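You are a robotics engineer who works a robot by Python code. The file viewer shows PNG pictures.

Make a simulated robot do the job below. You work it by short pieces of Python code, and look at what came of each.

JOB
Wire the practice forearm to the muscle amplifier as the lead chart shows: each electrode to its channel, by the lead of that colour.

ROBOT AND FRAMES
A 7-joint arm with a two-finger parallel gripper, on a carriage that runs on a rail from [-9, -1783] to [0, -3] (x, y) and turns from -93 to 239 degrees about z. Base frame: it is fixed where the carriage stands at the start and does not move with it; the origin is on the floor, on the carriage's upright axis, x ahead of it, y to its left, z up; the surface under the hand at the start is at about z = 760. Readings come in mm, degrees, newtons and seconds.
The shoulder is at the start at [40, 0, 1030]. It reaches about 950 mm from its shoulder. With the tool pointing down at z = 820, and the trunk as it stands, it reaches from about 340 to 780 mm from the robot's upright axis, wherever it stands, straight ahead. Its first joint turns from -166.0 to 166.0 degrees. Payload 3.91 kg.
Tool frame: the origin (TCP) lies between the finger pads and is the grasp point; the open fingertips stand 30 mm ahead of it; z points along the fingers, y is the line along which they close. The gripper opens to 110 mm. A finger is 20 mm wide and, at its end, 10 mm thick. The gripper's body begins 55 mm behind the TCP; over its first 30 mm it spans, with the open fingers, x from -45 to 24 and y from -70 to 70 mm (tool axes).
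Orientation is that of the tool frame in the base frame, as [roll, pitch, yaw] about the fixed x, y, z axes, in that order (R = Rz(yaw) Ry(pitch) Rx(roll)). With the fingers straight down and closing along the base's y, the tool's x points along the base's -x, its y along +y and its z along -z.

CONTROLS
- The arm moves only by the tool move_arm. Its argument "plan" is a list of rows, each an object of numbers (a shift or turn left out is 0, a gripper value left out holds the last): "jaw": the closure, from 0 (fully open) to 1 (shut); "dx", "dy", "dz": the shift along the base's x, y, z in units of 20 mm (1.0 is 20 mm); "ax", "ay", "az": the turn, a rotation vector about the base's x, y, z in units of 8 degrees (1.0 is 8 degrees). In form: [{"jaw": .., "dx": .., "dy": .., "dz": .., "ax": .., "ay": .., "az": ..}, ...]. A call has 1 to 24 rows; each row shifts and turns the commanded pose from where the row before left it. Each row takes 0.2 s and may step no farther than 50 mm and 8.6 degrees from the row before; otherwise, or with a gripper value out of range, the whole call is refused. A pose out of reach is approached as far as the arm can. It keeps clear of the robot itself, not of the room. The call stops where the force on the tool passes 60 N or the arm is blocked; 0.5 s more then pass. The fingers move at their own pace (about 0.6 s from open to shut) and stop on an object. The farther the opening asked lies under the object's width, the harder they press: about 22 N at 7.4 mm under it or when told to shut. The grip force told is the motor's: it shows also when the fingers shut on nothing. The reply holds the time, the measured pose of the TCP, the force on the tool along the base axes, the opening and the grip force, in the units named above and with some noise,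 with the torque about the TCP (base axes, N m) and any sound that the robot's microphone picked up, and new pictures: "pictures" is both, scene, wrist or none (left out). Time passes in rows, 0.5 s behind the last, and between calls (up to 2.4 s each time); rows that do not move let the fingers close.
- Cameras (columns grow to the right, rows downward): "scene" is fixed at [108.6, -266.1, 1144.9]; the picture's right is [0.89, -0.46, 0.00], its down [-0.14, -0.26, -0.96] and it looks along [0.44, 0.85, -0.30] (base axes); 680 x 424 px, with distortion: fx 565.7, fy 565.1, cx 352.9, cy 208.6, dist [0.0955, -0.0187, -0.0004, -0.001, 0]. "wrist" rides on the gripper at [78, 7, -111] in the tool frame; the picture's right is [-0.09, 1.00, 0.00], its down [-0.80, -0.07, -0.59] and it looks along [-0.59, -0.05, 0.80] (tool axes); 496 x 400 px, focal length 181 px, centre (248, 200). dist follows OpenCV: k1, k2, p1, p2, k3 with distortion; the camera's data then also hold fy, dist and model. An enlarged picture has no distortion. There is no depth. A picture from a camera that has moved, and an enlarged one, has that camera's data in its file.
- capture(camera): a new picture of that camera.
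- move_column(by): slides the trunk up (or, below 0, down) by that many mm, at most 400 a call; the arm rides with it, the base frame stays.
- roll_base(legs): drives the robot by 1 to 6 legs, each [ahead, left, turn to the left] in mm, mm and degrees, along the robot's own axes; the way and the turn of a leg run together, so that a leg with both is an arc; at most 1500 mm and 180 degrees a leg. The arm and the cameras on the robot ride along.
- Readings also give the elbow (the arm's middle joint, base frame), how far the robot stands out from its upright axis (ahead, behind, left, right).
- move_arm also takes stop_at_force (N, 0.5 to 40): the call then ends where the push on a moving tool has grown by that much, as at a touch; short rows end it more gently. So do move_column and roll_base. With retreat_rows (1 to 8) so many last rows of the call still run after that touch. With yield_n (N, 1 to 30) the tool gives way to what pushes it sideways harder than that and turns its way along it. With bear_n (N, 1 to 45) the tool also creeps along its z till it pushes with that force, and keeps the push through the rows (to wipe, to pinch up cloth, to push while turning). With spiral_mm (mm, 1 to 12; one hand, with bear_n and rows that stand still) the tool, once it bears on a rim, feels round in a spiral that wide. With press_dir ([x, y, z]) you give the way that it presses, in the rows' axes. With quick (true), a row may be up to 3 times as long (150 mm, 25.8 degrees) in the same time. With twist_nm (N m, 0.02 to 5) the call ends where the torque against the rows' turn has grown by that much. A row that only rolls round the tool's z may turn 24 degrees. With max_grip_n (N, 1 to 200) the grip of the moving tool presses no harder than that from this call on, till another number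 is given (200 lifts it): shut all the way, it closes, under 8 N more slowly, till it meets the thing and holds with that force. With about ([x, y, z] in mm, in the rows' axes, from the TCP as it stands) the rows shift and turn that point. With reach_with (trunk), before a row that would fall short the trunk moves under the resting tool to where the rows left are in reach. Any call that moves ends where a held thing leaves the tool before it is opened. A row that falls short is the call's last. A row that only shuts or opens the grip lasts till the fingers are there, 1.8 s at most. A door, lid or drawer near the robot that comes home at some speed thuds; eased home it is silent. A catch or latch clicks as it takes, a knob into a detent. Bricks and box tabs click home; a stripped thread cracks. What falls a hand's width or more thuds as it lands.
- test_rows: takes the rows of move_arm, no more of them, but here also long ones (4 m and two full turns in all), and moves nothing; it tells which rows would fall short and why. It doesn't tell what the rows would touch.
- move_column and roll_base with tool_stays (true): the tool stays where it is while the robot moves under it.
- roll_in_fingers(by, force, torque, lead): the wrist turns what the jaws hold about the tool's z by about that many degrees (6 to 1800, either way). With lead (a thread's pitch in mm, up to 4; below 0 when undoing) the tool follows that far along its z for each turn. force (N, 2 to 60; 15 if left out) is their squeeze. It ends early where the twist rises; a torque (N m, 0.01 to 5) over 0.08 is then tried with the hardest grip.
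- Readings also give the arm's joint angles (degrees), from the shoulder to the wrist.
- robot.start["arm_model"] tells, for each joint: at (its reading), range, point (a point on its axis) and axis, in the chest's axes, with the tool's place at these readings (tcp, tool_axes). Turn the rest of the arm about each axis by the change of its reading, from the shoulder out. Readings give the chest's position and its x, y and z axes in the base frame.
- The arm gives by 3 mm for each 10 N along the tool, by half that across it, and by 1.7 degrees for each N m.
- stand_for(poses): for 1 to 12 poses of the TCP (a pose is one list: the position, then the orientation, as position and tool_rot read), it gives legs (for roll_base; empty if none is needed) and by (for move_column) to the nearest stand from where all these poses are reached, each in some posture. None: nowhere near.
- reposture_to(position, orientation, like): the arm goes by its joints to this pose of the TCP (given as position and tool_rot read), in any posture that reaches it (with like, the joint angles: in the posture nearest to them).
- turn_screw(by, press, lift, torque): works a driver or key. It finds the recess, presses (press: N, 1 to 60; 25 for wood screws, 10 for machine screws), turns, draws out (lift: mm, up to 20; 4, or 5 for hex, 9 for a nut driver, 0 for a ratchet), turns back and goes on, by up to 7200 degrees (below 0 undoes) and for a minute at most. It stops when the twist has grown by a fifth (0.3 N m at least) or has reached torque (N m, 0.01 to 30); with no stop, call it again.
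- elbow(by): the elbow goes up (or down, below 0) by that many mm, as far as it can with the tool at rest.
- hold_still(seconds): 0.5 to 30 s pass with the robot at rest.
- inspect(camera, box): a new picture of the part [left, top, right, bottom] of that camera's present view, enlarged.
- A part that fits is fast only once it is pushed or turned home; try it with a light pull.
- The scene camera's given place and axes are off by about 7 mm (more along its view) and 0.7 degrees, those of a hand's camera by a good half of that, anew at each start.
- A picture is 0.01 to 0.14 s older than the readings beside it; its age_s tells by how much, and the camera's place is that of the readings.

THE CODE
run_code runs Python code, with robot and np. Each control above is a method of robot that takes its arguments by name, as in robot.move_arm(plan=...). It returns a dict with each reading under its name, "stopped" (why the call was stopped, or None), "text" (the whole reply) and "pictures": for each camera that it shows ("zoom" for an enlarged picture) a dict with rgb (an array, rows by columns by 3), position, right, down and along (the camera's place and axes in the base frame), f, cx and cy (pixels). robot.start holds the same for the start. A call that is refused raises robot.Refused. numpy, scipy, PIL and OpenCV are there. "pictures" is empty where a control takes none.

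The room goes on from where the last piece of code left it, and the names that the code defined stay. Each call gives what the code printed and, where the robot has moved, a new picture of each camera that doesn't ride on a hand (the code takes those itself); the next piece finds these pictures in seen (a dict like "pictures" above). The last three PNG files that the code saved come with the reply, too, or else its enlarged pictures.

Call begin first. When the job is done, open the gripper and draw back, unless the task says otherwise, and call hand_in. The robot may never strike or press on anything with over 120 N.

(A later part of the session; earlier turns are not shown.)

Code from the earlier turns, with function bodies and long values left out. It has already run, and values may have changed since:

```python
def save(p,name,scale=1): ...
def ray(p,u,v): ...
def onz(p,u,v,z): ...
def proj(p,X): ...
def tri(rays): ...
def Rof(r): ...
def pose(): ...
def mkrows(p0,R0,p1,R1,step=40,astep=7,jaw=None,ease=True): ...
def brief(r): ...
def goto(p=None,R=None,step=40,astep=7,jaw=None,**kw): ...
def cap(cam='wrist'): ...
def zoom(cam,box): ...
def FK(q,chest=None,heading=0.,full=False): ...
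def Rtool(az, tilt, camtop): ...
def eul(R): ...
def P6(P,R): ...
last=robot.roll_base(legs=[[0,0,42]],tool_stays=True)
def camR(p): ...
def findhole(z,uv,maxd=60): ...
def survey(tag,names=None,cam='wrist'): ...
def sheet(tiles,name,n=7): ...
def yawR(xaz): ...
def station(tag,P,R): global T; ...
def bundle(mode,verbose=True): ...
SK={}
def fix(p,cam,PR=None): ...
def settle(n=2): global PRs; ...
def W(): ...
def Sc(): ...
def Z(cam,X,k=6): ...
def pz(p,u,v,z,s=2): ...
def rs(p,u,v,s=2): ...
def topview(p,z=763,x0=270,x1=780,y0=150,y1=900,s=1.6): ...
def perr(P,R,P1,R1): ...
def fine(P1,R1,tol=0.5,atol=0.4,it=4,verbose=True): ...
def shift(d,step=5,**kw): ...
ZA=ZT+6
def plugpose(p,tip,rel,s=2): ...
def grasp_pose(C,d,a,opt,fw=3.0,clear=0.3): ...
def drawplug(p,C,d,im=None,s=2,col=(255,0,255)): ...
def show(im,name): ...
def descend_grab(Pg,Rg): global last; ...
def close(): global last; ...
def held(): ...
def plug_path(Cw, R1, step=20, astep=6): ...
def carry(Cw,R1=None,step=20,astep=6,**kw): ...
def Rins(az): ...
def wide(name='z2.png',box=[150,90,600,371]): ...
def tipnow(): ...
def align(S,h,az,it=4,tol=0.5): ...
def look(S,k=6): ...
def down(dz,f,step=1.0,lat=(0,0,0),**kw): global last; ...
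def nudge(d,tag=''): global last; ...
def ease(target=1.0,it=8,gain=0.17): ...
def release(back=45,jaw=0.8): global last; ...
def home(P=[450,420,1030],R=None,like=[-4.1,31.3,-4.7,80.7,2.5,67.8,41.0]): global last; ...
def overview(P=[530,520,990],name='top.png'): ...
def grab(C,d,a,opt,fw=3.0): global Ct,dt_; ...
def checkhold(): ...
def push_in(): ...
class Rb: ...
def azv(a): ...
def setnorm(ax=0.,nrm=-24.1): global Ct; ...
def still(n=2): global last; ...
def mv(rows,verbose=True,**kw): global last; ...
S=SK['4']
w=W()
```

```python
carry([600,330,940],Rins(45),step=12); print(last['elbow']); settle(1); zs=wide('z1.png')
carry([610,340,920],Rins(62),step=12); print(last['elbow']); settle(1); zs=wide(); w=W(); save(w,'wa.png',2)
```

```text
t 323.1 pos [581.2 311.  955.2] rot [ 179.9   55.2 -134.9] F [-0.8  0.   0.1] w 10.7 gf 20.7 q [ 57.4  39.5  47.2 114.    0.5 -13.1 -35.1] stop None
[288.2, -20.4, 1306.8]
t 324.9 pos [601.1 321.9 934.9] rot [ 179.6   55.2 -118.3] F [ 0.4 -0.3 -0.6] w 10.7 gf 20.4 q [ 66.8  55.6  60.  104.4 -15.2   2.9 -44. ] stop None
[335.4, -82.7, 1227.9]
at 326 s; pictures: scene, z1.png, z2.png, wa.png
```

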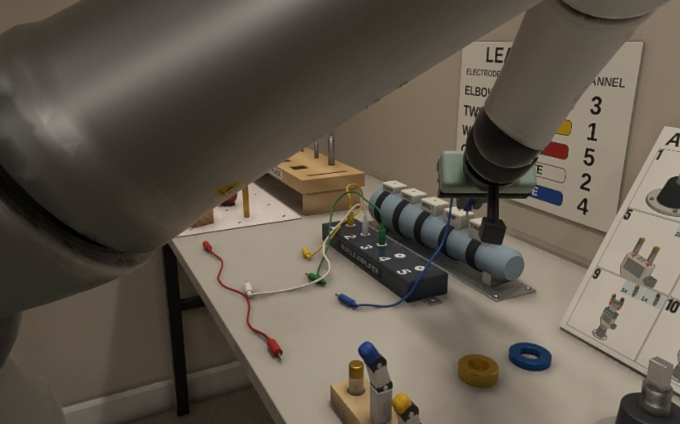

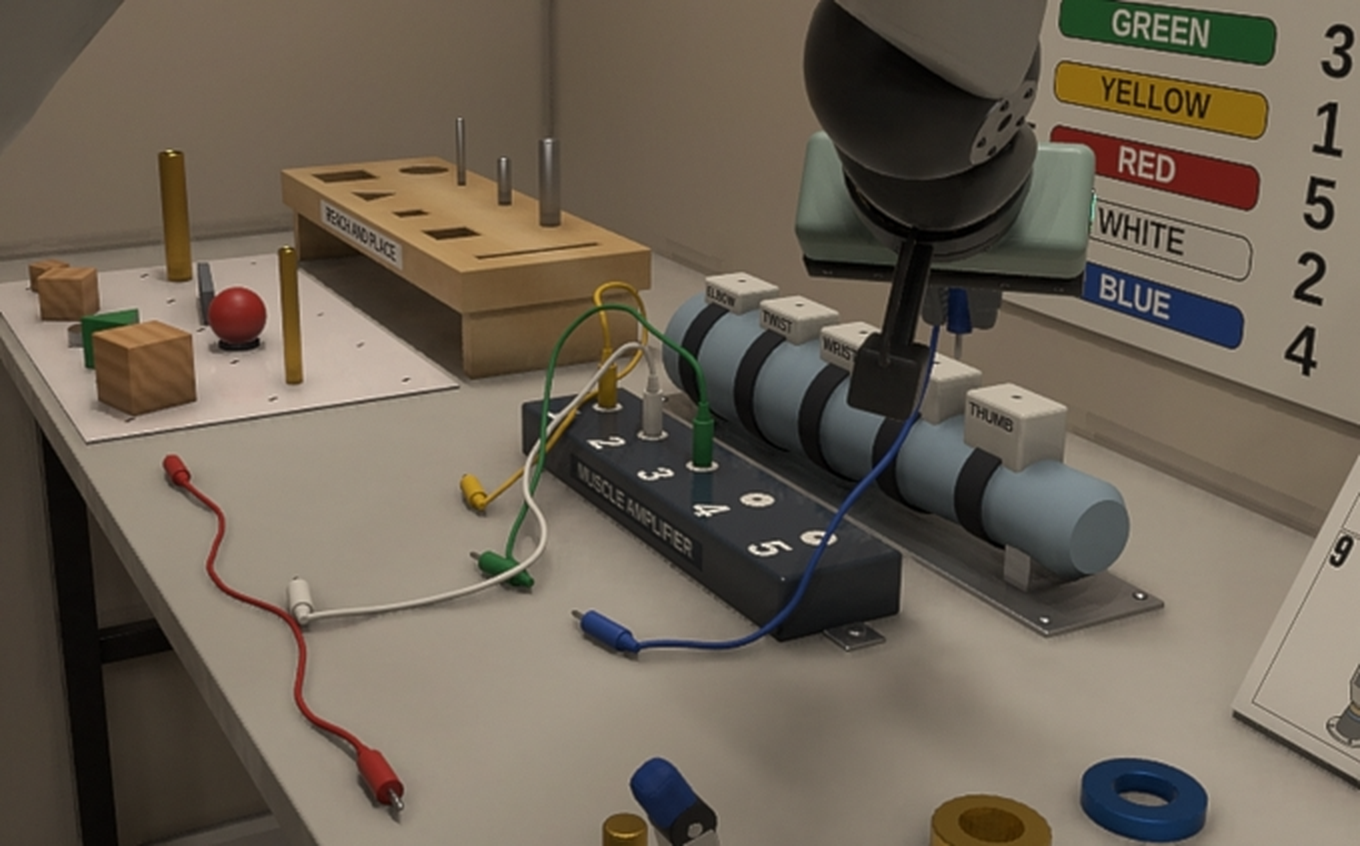

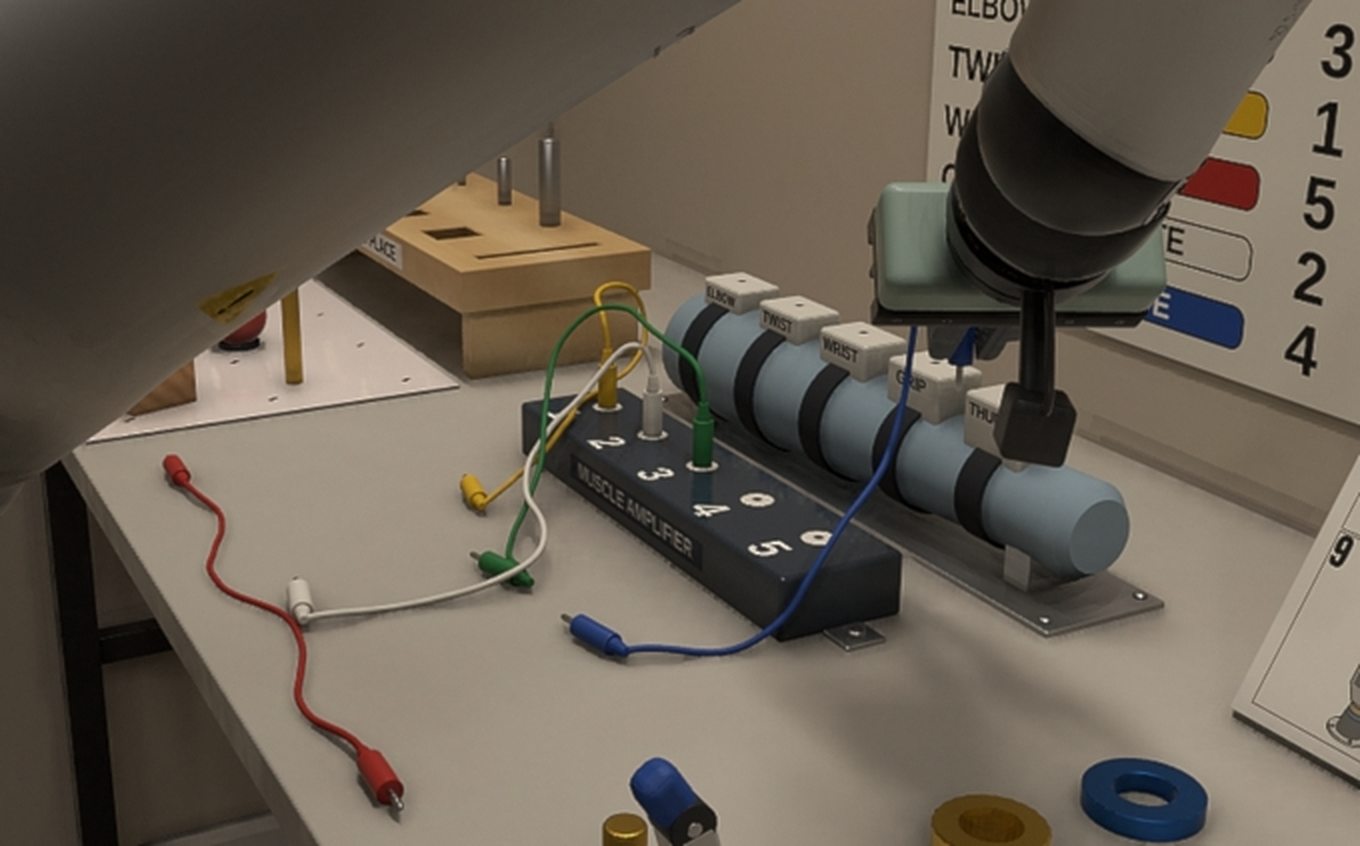

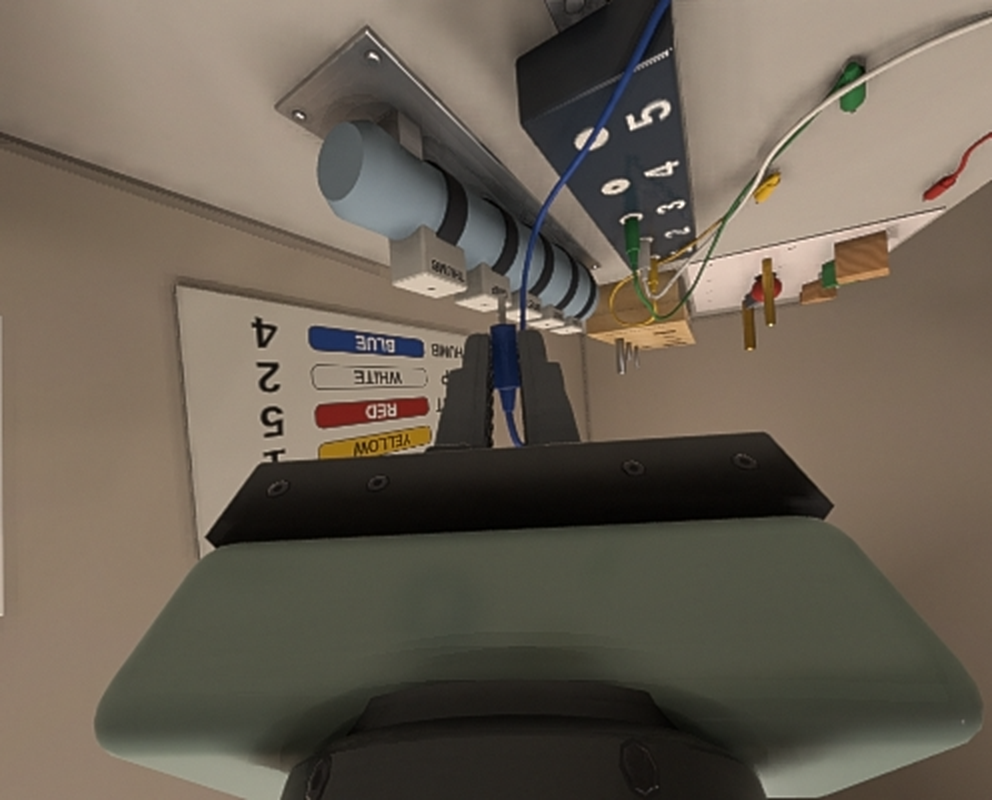

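```python
carry([625,450,965],Rins(62),step=12); print(last['elbow'])
carry([610,580,975],Rins(62),step=12); print(last['elbow']); settle(1); zs=wide('z1.png')
carry([612,480,940],Rins(60),step=10); print(last['elbow']); settle(1); zs=wide(); w=W(); save(w,'wa.png',2)
```

```text
t 328.1 pos [612.9 429.  978.5] rot [ 179.5   54.7 -117.9] F [-0.3 -0.3  0.2] w 10.7 gf 20.5 q [ 48.4  51.   52.   91.4 -10.5   7.  -36.5] stop None
[341.5, 19.1, 1253.3]
t 331.1 pos [599.  558.6 990.5] rot [-179.7   55.2 -117.8] F [ 0.3  0.5 -0.2] w 10.7 gf 20.9 q [ 24.9  51.2  37.1  76.7  -7.2   8.3 -27. ] stop None
[324.8, 137.5, 1246.2]
t 334.5 pos [600.  459.3 954.9] rot [-179.6   54.6 -119.6] F [-0.1  0.  -0.2] w 10.7 gf 20.4 q [ 40.1  49.7  44.2  92.5  -9.7   0.4 -31.2] stop None
[336.8, 59.4, 1255.9]
at 336 s; pictures: scene, z1.png, z2.png, wa.png
```

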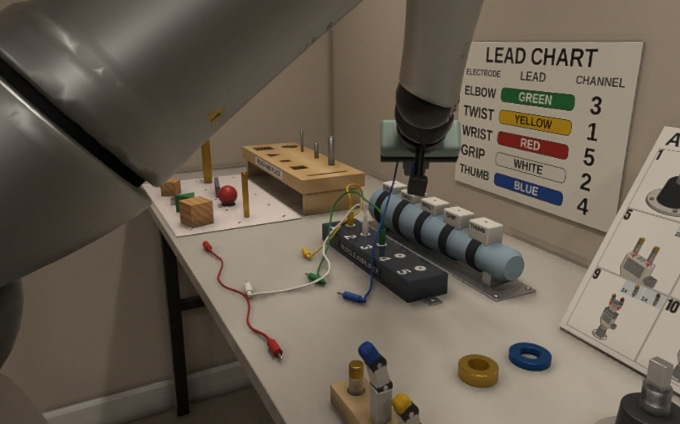

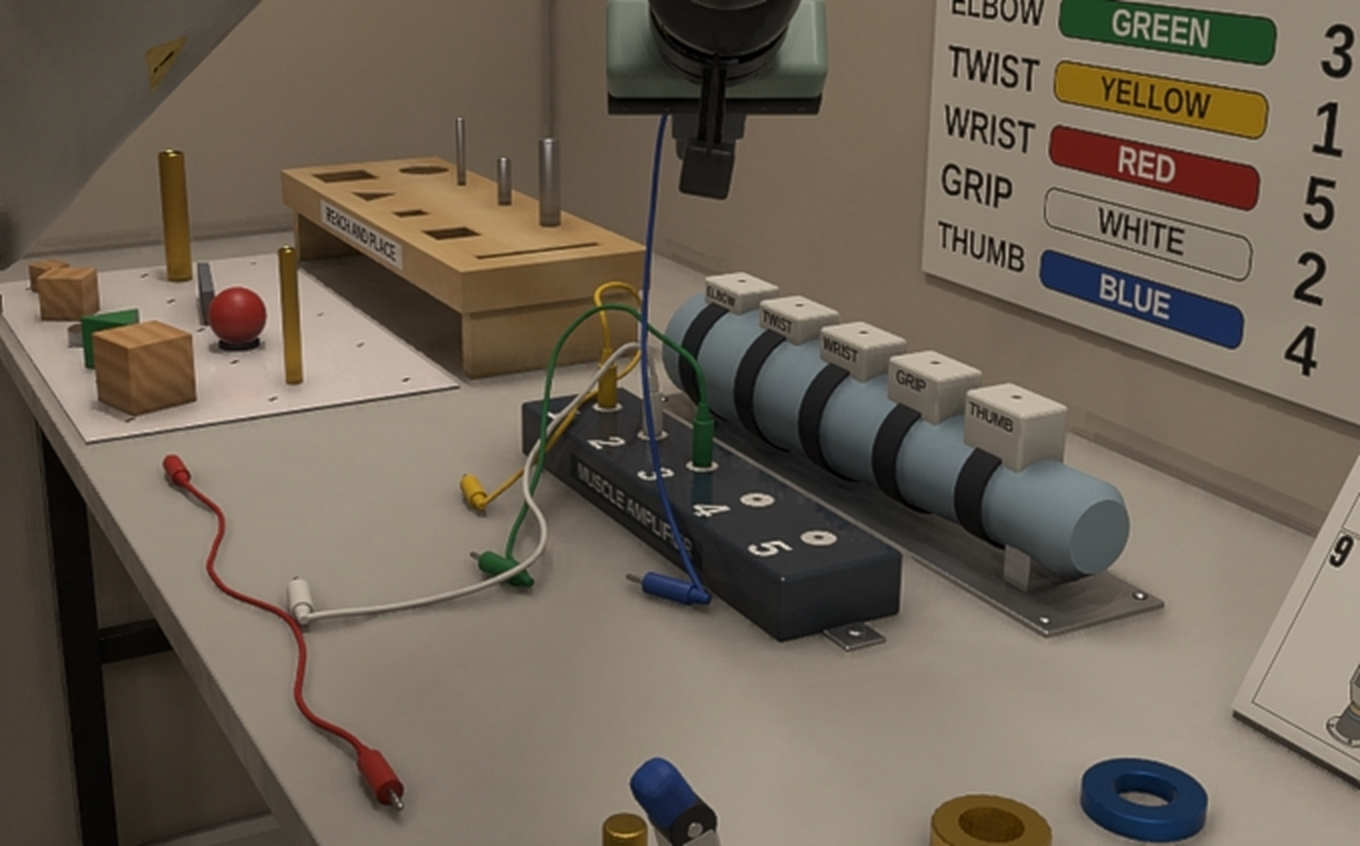

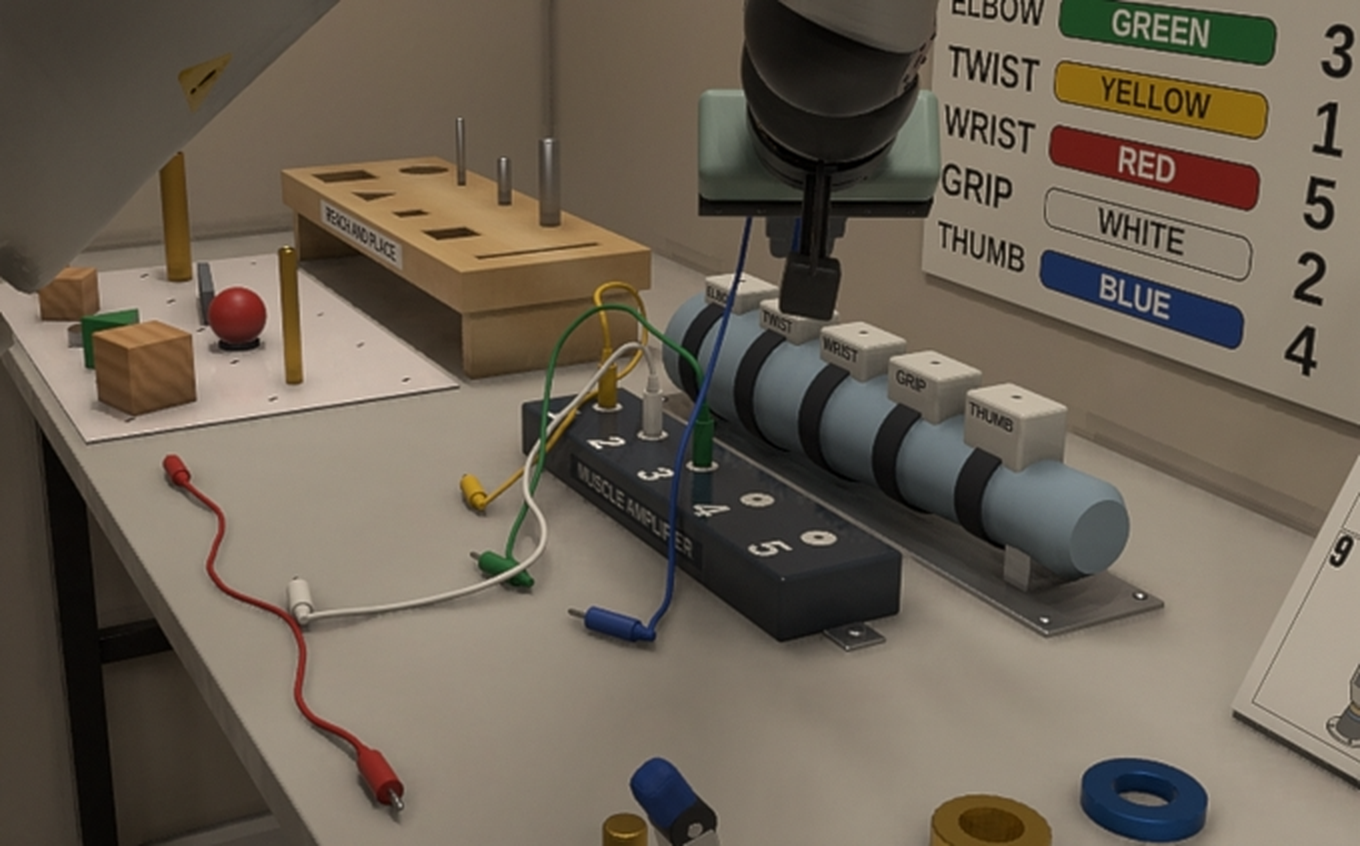

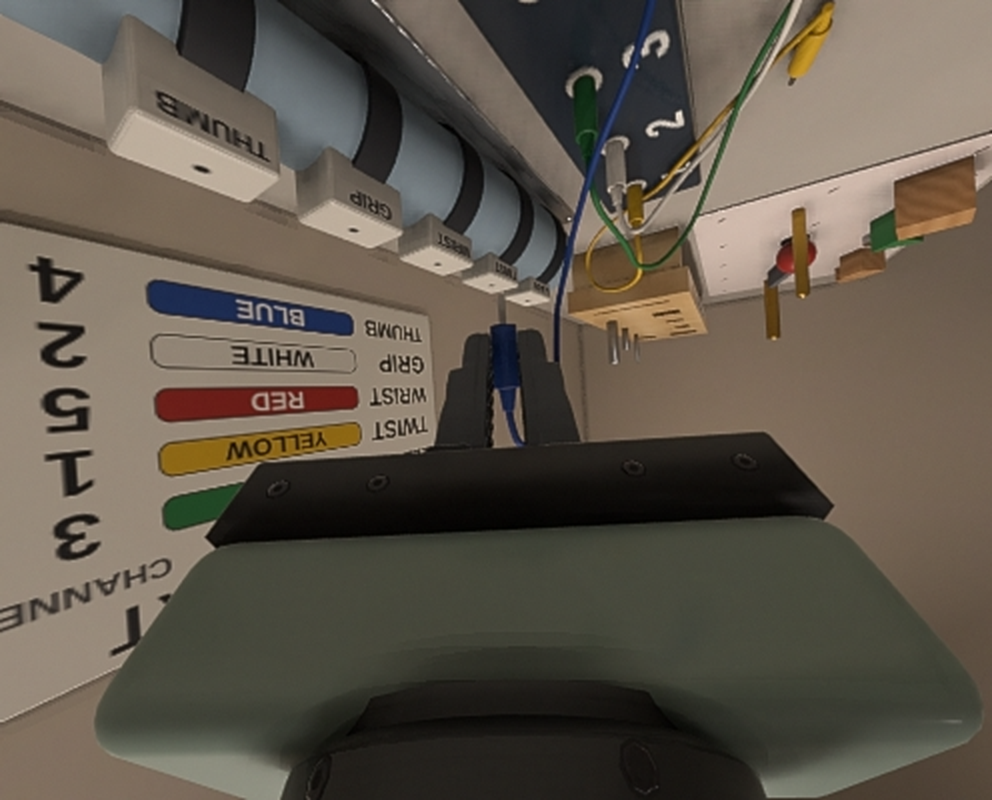

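```python
carry(S+[8,-8,75],Rins(54),step=8,stop_at_force=6); settle(1); wide('z0.png')
carry(S+[0,0,34],Rins(50),step=6,stop_at_force=6)
align(S,3.5,50,it=3); zw,zs=look(S); wide('z3.png')
```

```text
t 339.3 pos [579.3 446.2 884.4] rot [-179.8   55.1 -125.9] F [-0.5  0.1  0.3] w 10.7 gf 20.3 q [ 36.3  51.7  37.7 100.2  -2.1 -14.2 -34.3] stop None
t 341.9 pos [570.5 456.7 844.1] rot [ 179.4   55.2 -130.4] F [0.3 0.3 0.4] w 10.7 gf 20.5 q [ 31.   54.6  33.2 100.7   1.8 -21.1 -33.7] stop None
align 3 err [-0.52 -0.07  0.58] lean 0.35 F [-0.14 -0.42  0.12] q [ 30.2  54.5  32.3 100.4   2.3 -21.  -34. ]
at 347 s; pictures: scene, z1.png, z2.png, z3.png
```

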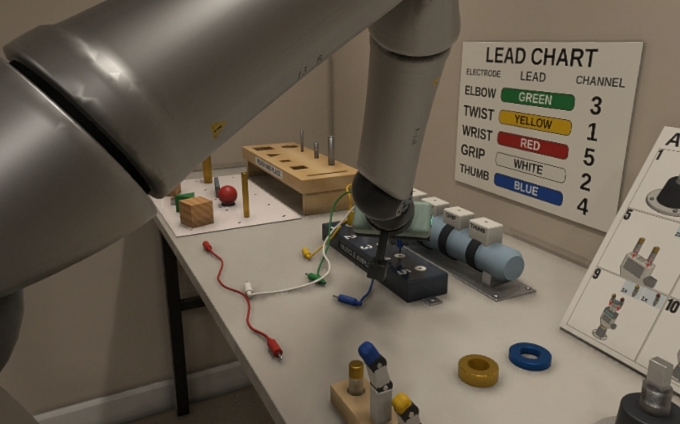

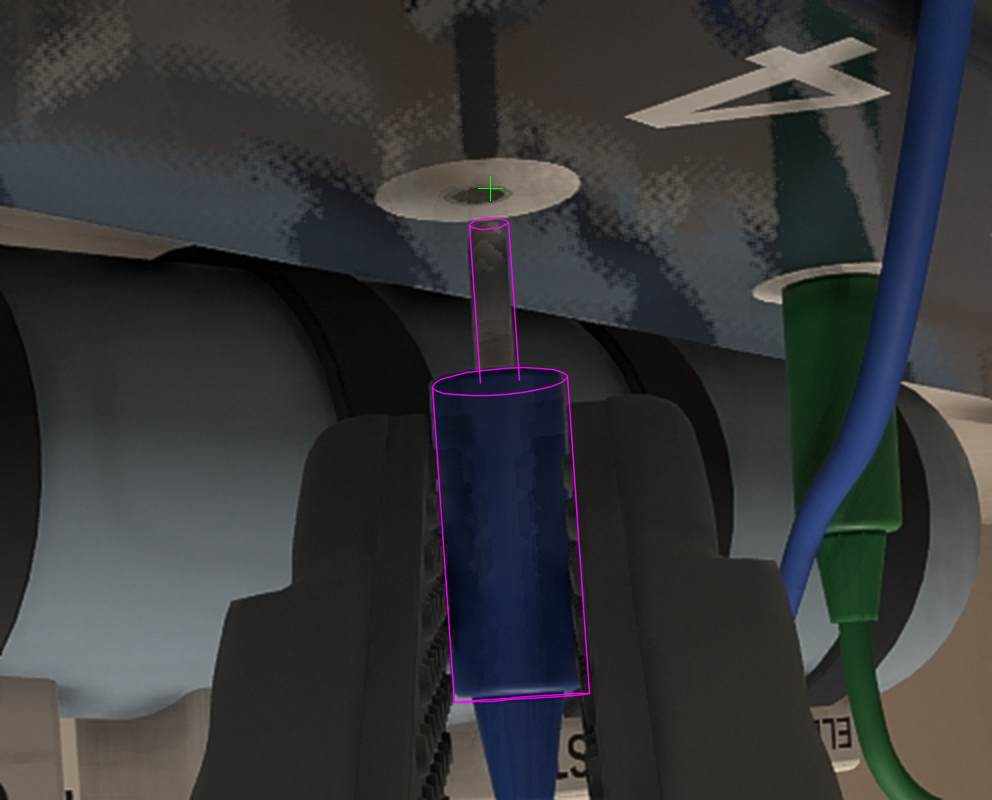

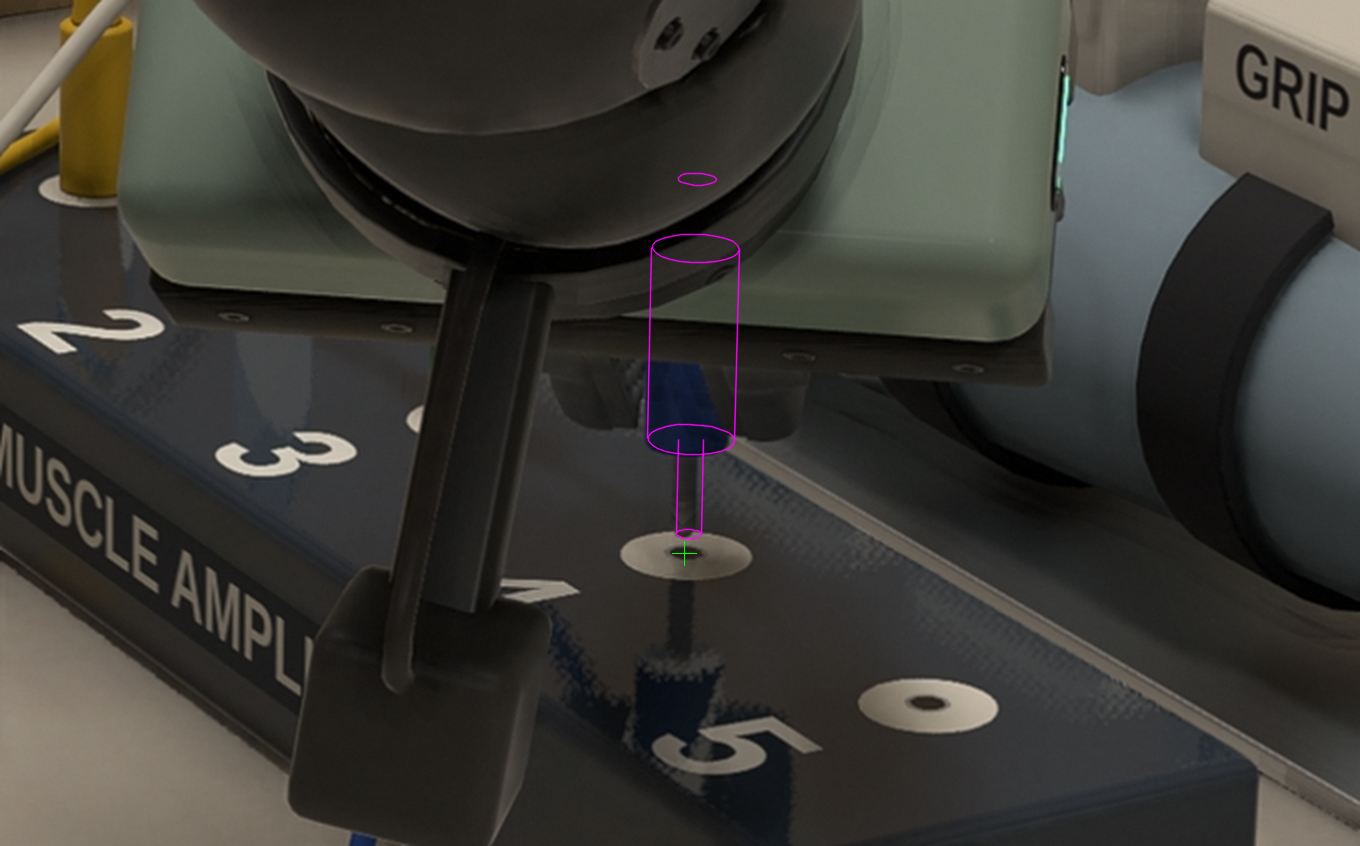

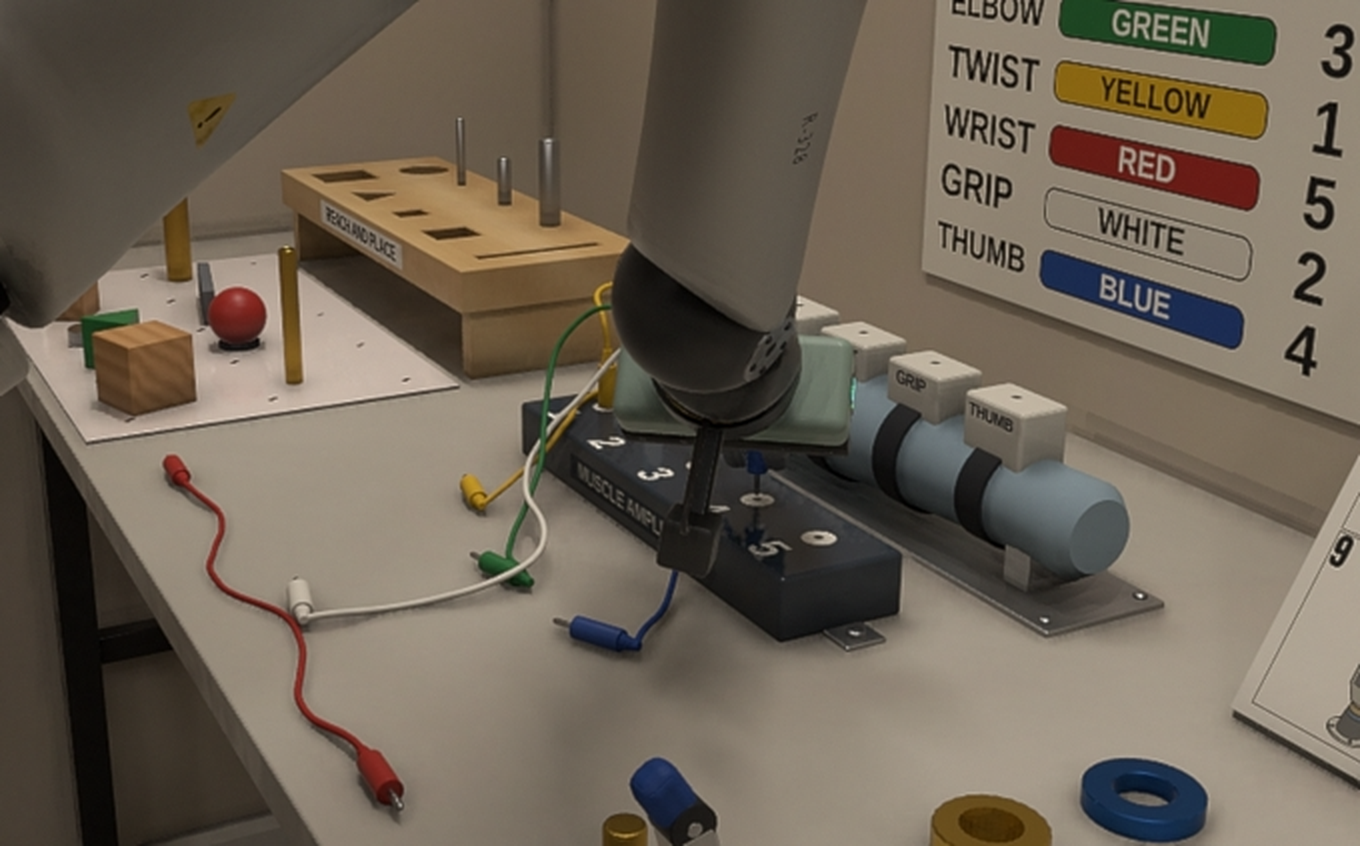

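```python
push_in(); zw,zs=look(S)
```

```text
down: tip-S [-0.36 -0.25 -3.74] F [ 0.  -1.1  1.1] [0.13 0.07 2.13] T [0.04, -0.04, 0.02] w 10.7 stop  []
down: tip-S [ 0.6   0.01 -6.54] F [-0.6 -2.   1.9] [-0.44 -1.9   2.42] T [-0.04, -0.01, -0.02] w 10.7 stop  []
down: tip-S [ 0.2   0.19 -7.35] F [-0.6 -0.4  5.3] [-0.28 -0.45  5.64] T [0.16, -0.07, 0.02] w 10.7 stop  []
down: tip-S [ 1.14 -0.71 -9.67] F [ 0.9 -2.7  9.4] [ 0.56 -1.17  9.48] T [0.14, -0.17, -0.03] w 10.7 stop  []
down: tip-S [ -0.01  -0.96 -13.22] F [ 1.5 -1.4  7.9] [ 1.04 -1.06  6.74] T [0.09, -0.15, -0.06] w 10.7 stop  ['heard: snap']
down: tip-S [  0.3    0.04 -12.4 ] F [-0.4 -2.2 11.4] [-0.08 -1.35 12.12] T [0.24, -0.19, -0.03] w 10.7 stop  []
at 357 s; pictures: scene, z1.png, z2.png
```

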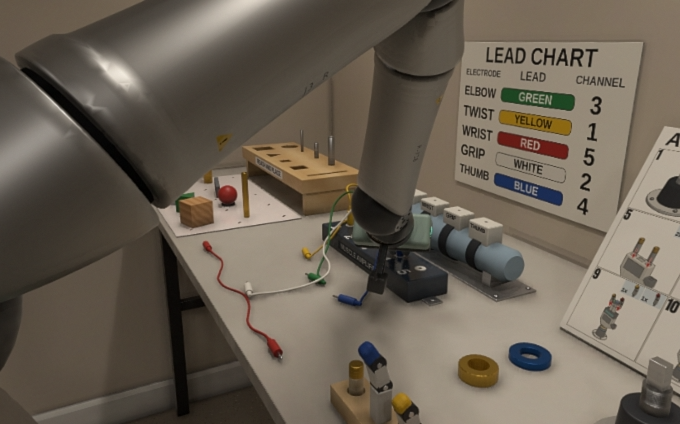

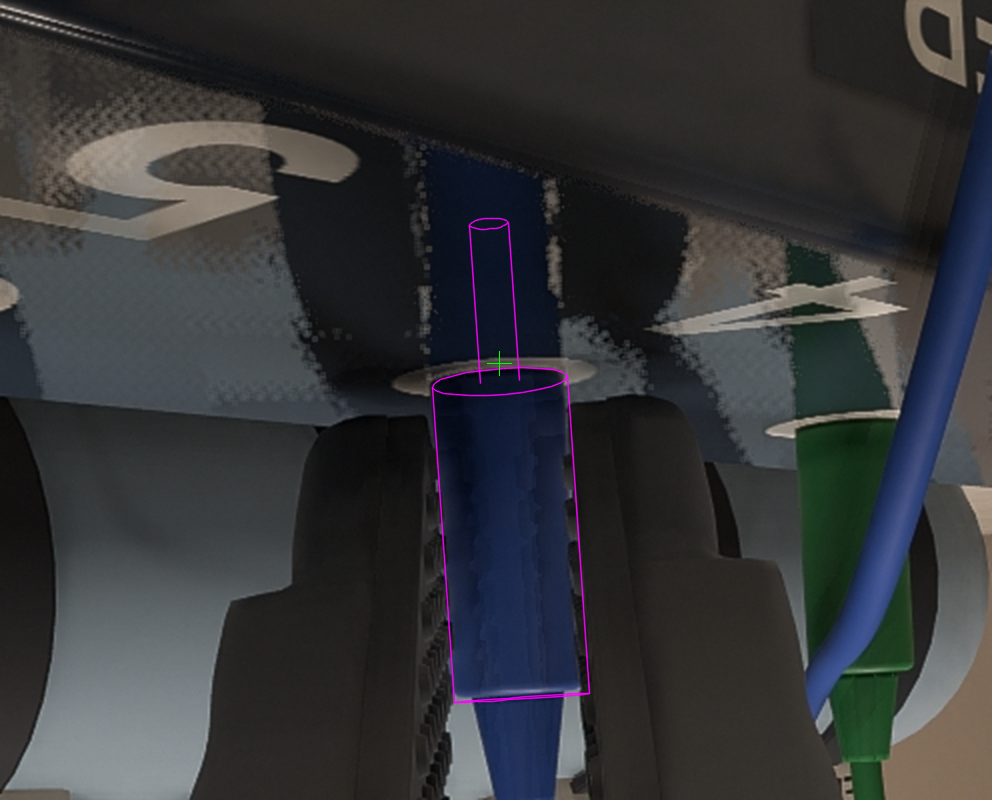

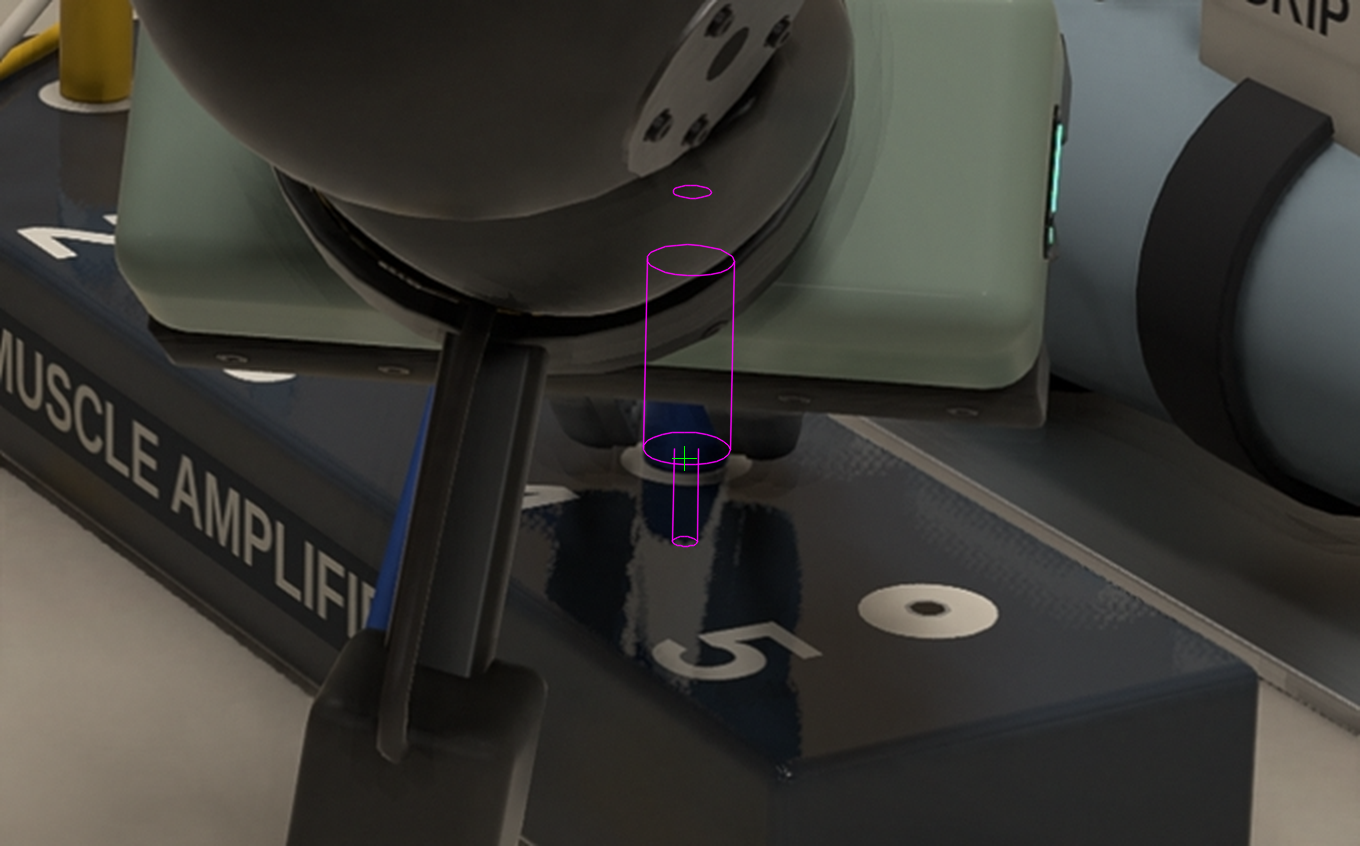

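```python
ease(-2.0); ease(1.0,it=2)
release()
shift([-35,-50,90],step=15); settle(1)
zs=wide('z3.png'); za=Z('wrist',S+[0,70,15],2.5); save(za,'z2.png',2)
shift([-10,-10,80],step=25)
home()
w=overview([450,480,1010])
```

```text
ease tip-S [  0.3   -0.08 -12.42] F [-0.37 -0.33  8.14]
ease tip-S [  0.14  -0.23 -12.45] F [-0.01 -0.25  4.25]
ease tip-S [  0.14  -0.23 -12.45] F [0.11 0.   4.48]
ease tip-S [  0.09  -0.3  -12.48] F [ 0.58 -0.11  0.04]
ease tip-S [ -0.07  -0.43 -12.52] F [ 2.35 -1.08 -0.53]
ease tip-S [  0.03  -0.44 -12.46] F [ 0.73 -0.58 -2.19]
ease tip-S [ -0.03  -0.39 -12.46] F [-0.13 -0.6  -3.35]
ease tip-S [  0.05  -0.46 -12.42] F [-0.48 -0.73 -0.9 ]
t 368.7 pos [545.7 426.2 849.8] rot [-179.6   54.8 -129.7] F [ 0.8 -0.5  1.1] w 21.5 gf 0.1 q [ 34.   50.8  33.8 108.4   0.2 -24.2 -32.3] stop None
t 370.8 pos [510.3 378.5 938.4] rot [-179.6   54.8 -129.7] F [-0.1 -0.5  0.3] w 21.5 gf 0.1 q [ 43.9  35.5  40.7 120.   -1.6 -19.6 -26.8] stop None
t 372.4 pos [ 499.9  367.  1017.6] rot [-179.6   54.7 -129.7] F [ 0.  -0.2 -0.6] w 21.5 gf 0.1 q [ 52.4  25.   49.4 120.5  -2.5  -9.6 -21.2] stop None
t 375.1 pos [ 449.3  420.6 1028.7] rot [179.9  -0.2 179.9] F [ 0.4 -0.4 -0.1] w 21.5 gf 0.0 q [-3.8 31.  -3.  81.4  1.8 67.6 42.1] stop None
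t 376.0 pos [ 449.3  479.8 1010.3] rot [-179.8    0.2 -179.6] F [-0.4 -0.1 -0.3] w 21.5 gf 0.0 q [-7.6 38.5 -2.5 71.7  1.3 69.8 46.1] stop None
at 376 s; pictures: scene, z3.png, z2.png, top.png
```

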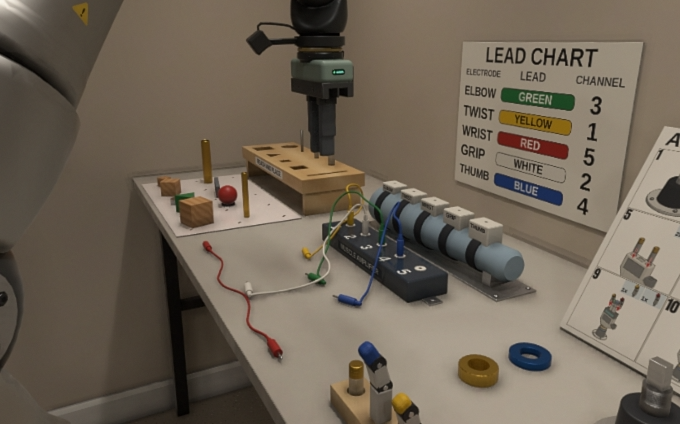

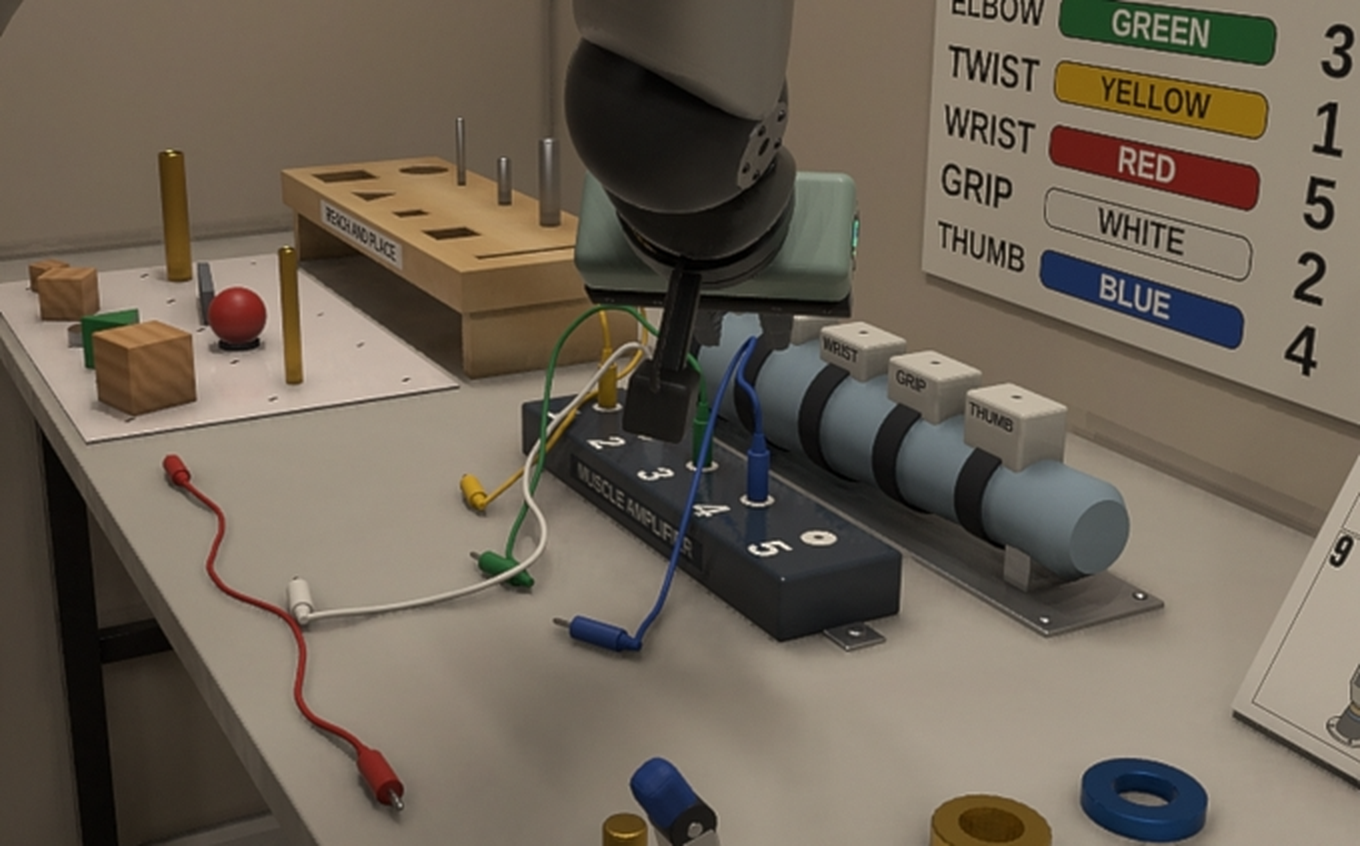

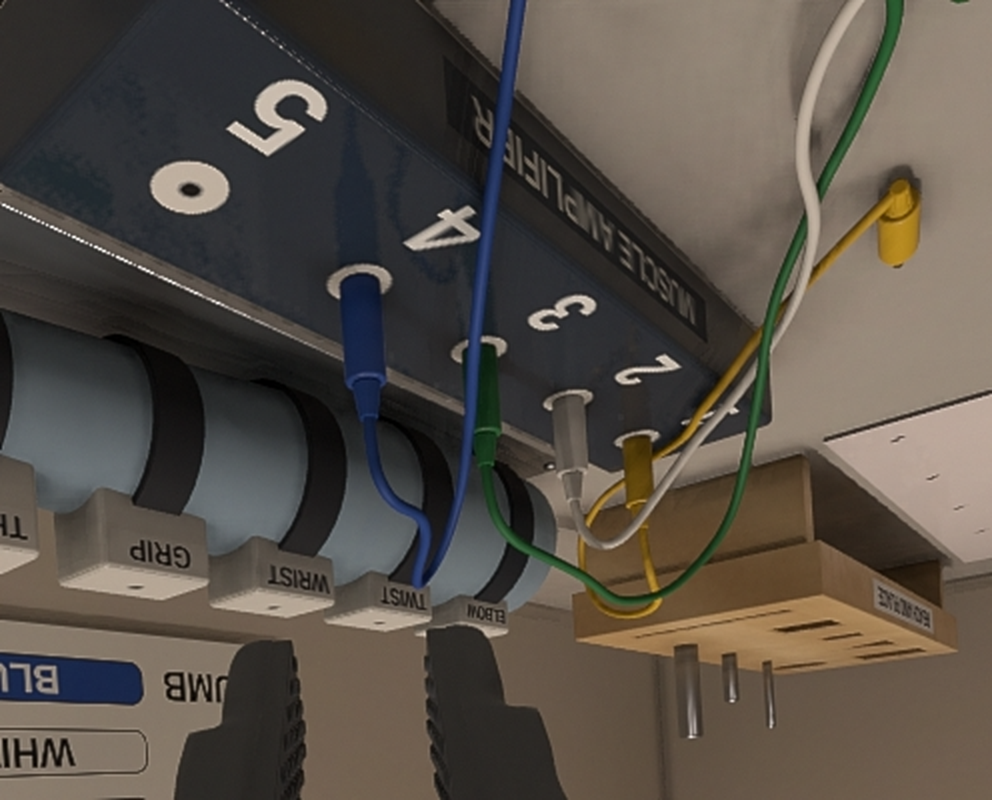

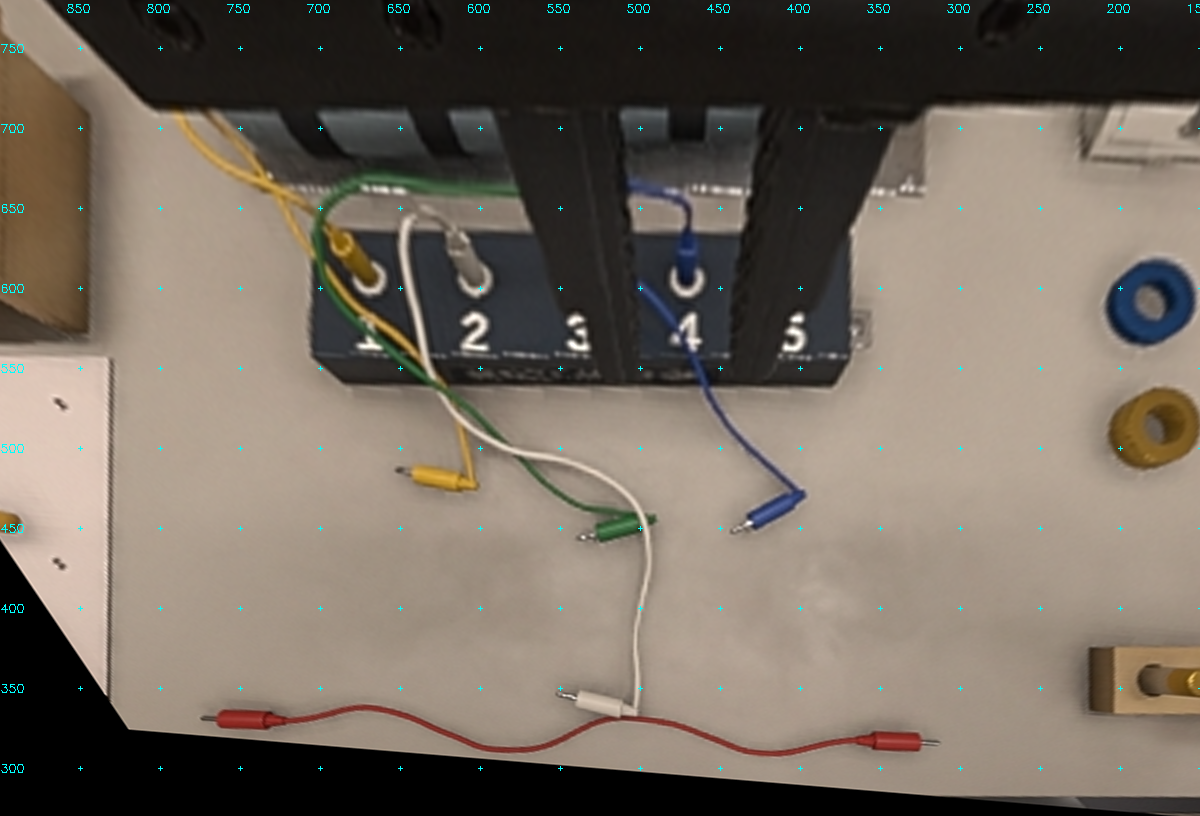

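```python
C,d=np.array([317,340,ZA]),azv(-93)
Pg,Rg=grasp_pose(C,d,35,1)
goto(Pg+[20,0,170],Rg,jaw=0.77); goto(Pg+[0,3,35],Rg,step=15); settle(1); print(last['elbow'])
za=Z('wrist',C,4); show(drawplug(za,C,d),'z1.png')
```

```text
t 379.6 pos [339.  354.3 962.1] rot [179.9 -34.9 -93. ] F [-0.1  0.4 -0.2] w 25.5 gf 0.1 q [ -5.7  33.9  10.6  95.4 -22.5  83.7 -20.5] stop None
t 382.1 pos [317.6 356.9 825.5] rot [-179.9  -35.1  -93.2] F [ 1.5 -0.1 -0.7] w 25.5 gf 0.0 q [ -8.6  46.4   9.2  99.1 -24.4  69.1 -12.8] stop None
[220.0, 260.4, 1264.9]
at 383 s; pictures: scene, z1.png
```

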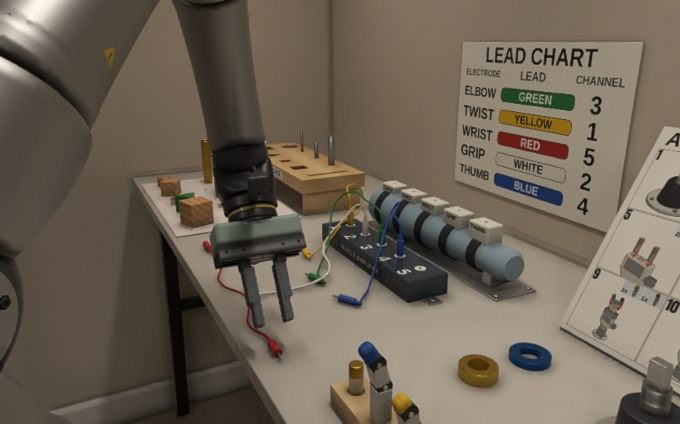

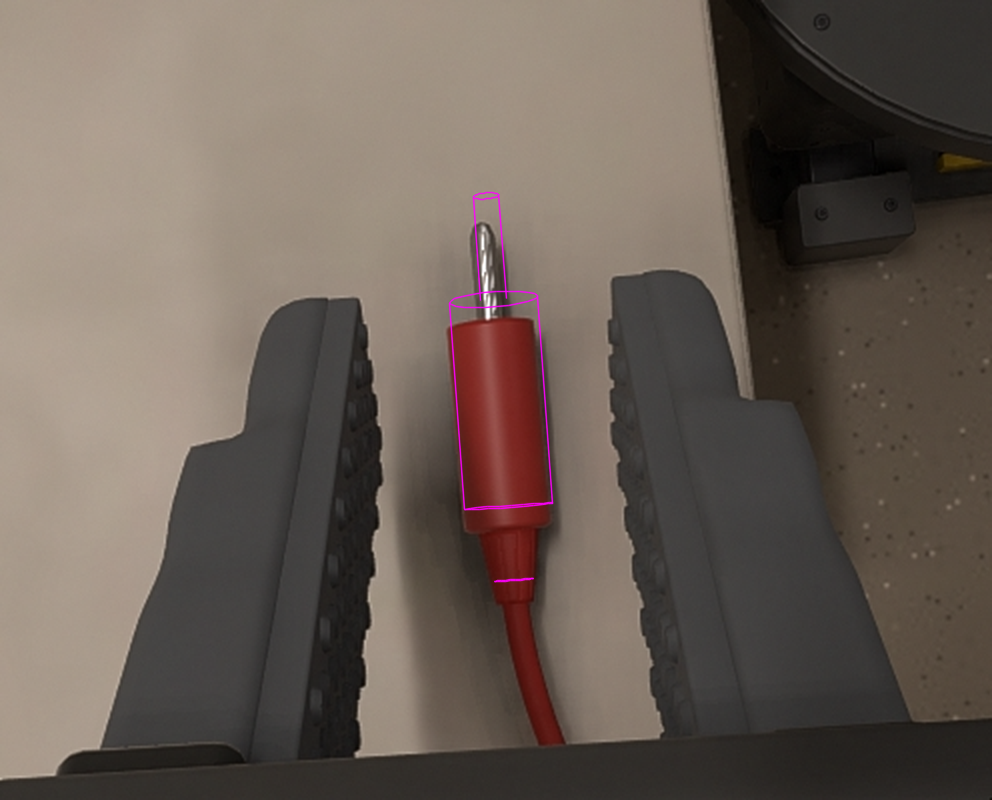

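```python
C,d=plugpose(za,(482,222),(515,603)); print(C,d)
grab(C,d,35,1,fw=2.0)
shift([0,-3,30],step=6); setnorm(); za,zs=checkhold()
```

```text
len 51.664209203388275
[317.53 343.33 766.2 ] [-0.04 -1.    0.  ]
t 383.1 pos [317.2 360.2 820.5] rot [-179.9  -35.1  -92.3] F [ 0.6 -0.7  0.2] w 25.5 gf 0.1 q [ -9.   47.1   9.2  98.8 -24.9  68.7 -13. ] stop None
t 384.3 pos [319.  358.1 799. ] rot [-179.9  -34.9  -92.4] F [-0.2 -0.4  0. ] w 25.5 gf 0.1 q [ -9.1  49.5   8.7  98.5 -25.4  66.7 -12.4] stop None
touch [ 1.07 -0.32 -0.71] stopped in row 9: the force on the tool changed by as much as was asked; the commanded pose now lies on the row's line, as far along as the tool got
rest [ 1.07 -0.42 -0.71] [0.01, 0.49, -0.17] [-0.1   0.09  0.09]
t 389.0 pos [319.1 358.  790.1] rot [-179.9  -34.9  -92.4] F [0.2 0.1 0.6] w 10.4 gf 20.5 q [ -9.3  50.4   8.6  98.4 -25.5  65.9 -12. ] stop None
plug in hand [-1.6   1.   28.03]
[0.82 0.   0.57]
t 391.1 pos [317.8 355.3 821.7] rot [-179.9  -34.9  -92.4] F [-0.7 -0.2 -1.3] w 10.3 gf 20.3 q [ -8.8  46.6   8.9  99.6 -24.8  68.2 -13.1] stop None
Ct [-1.71  0.   28.19] axial 14.725681519553168
at 392 s; pictures: scene, z1.png, z2.png
```

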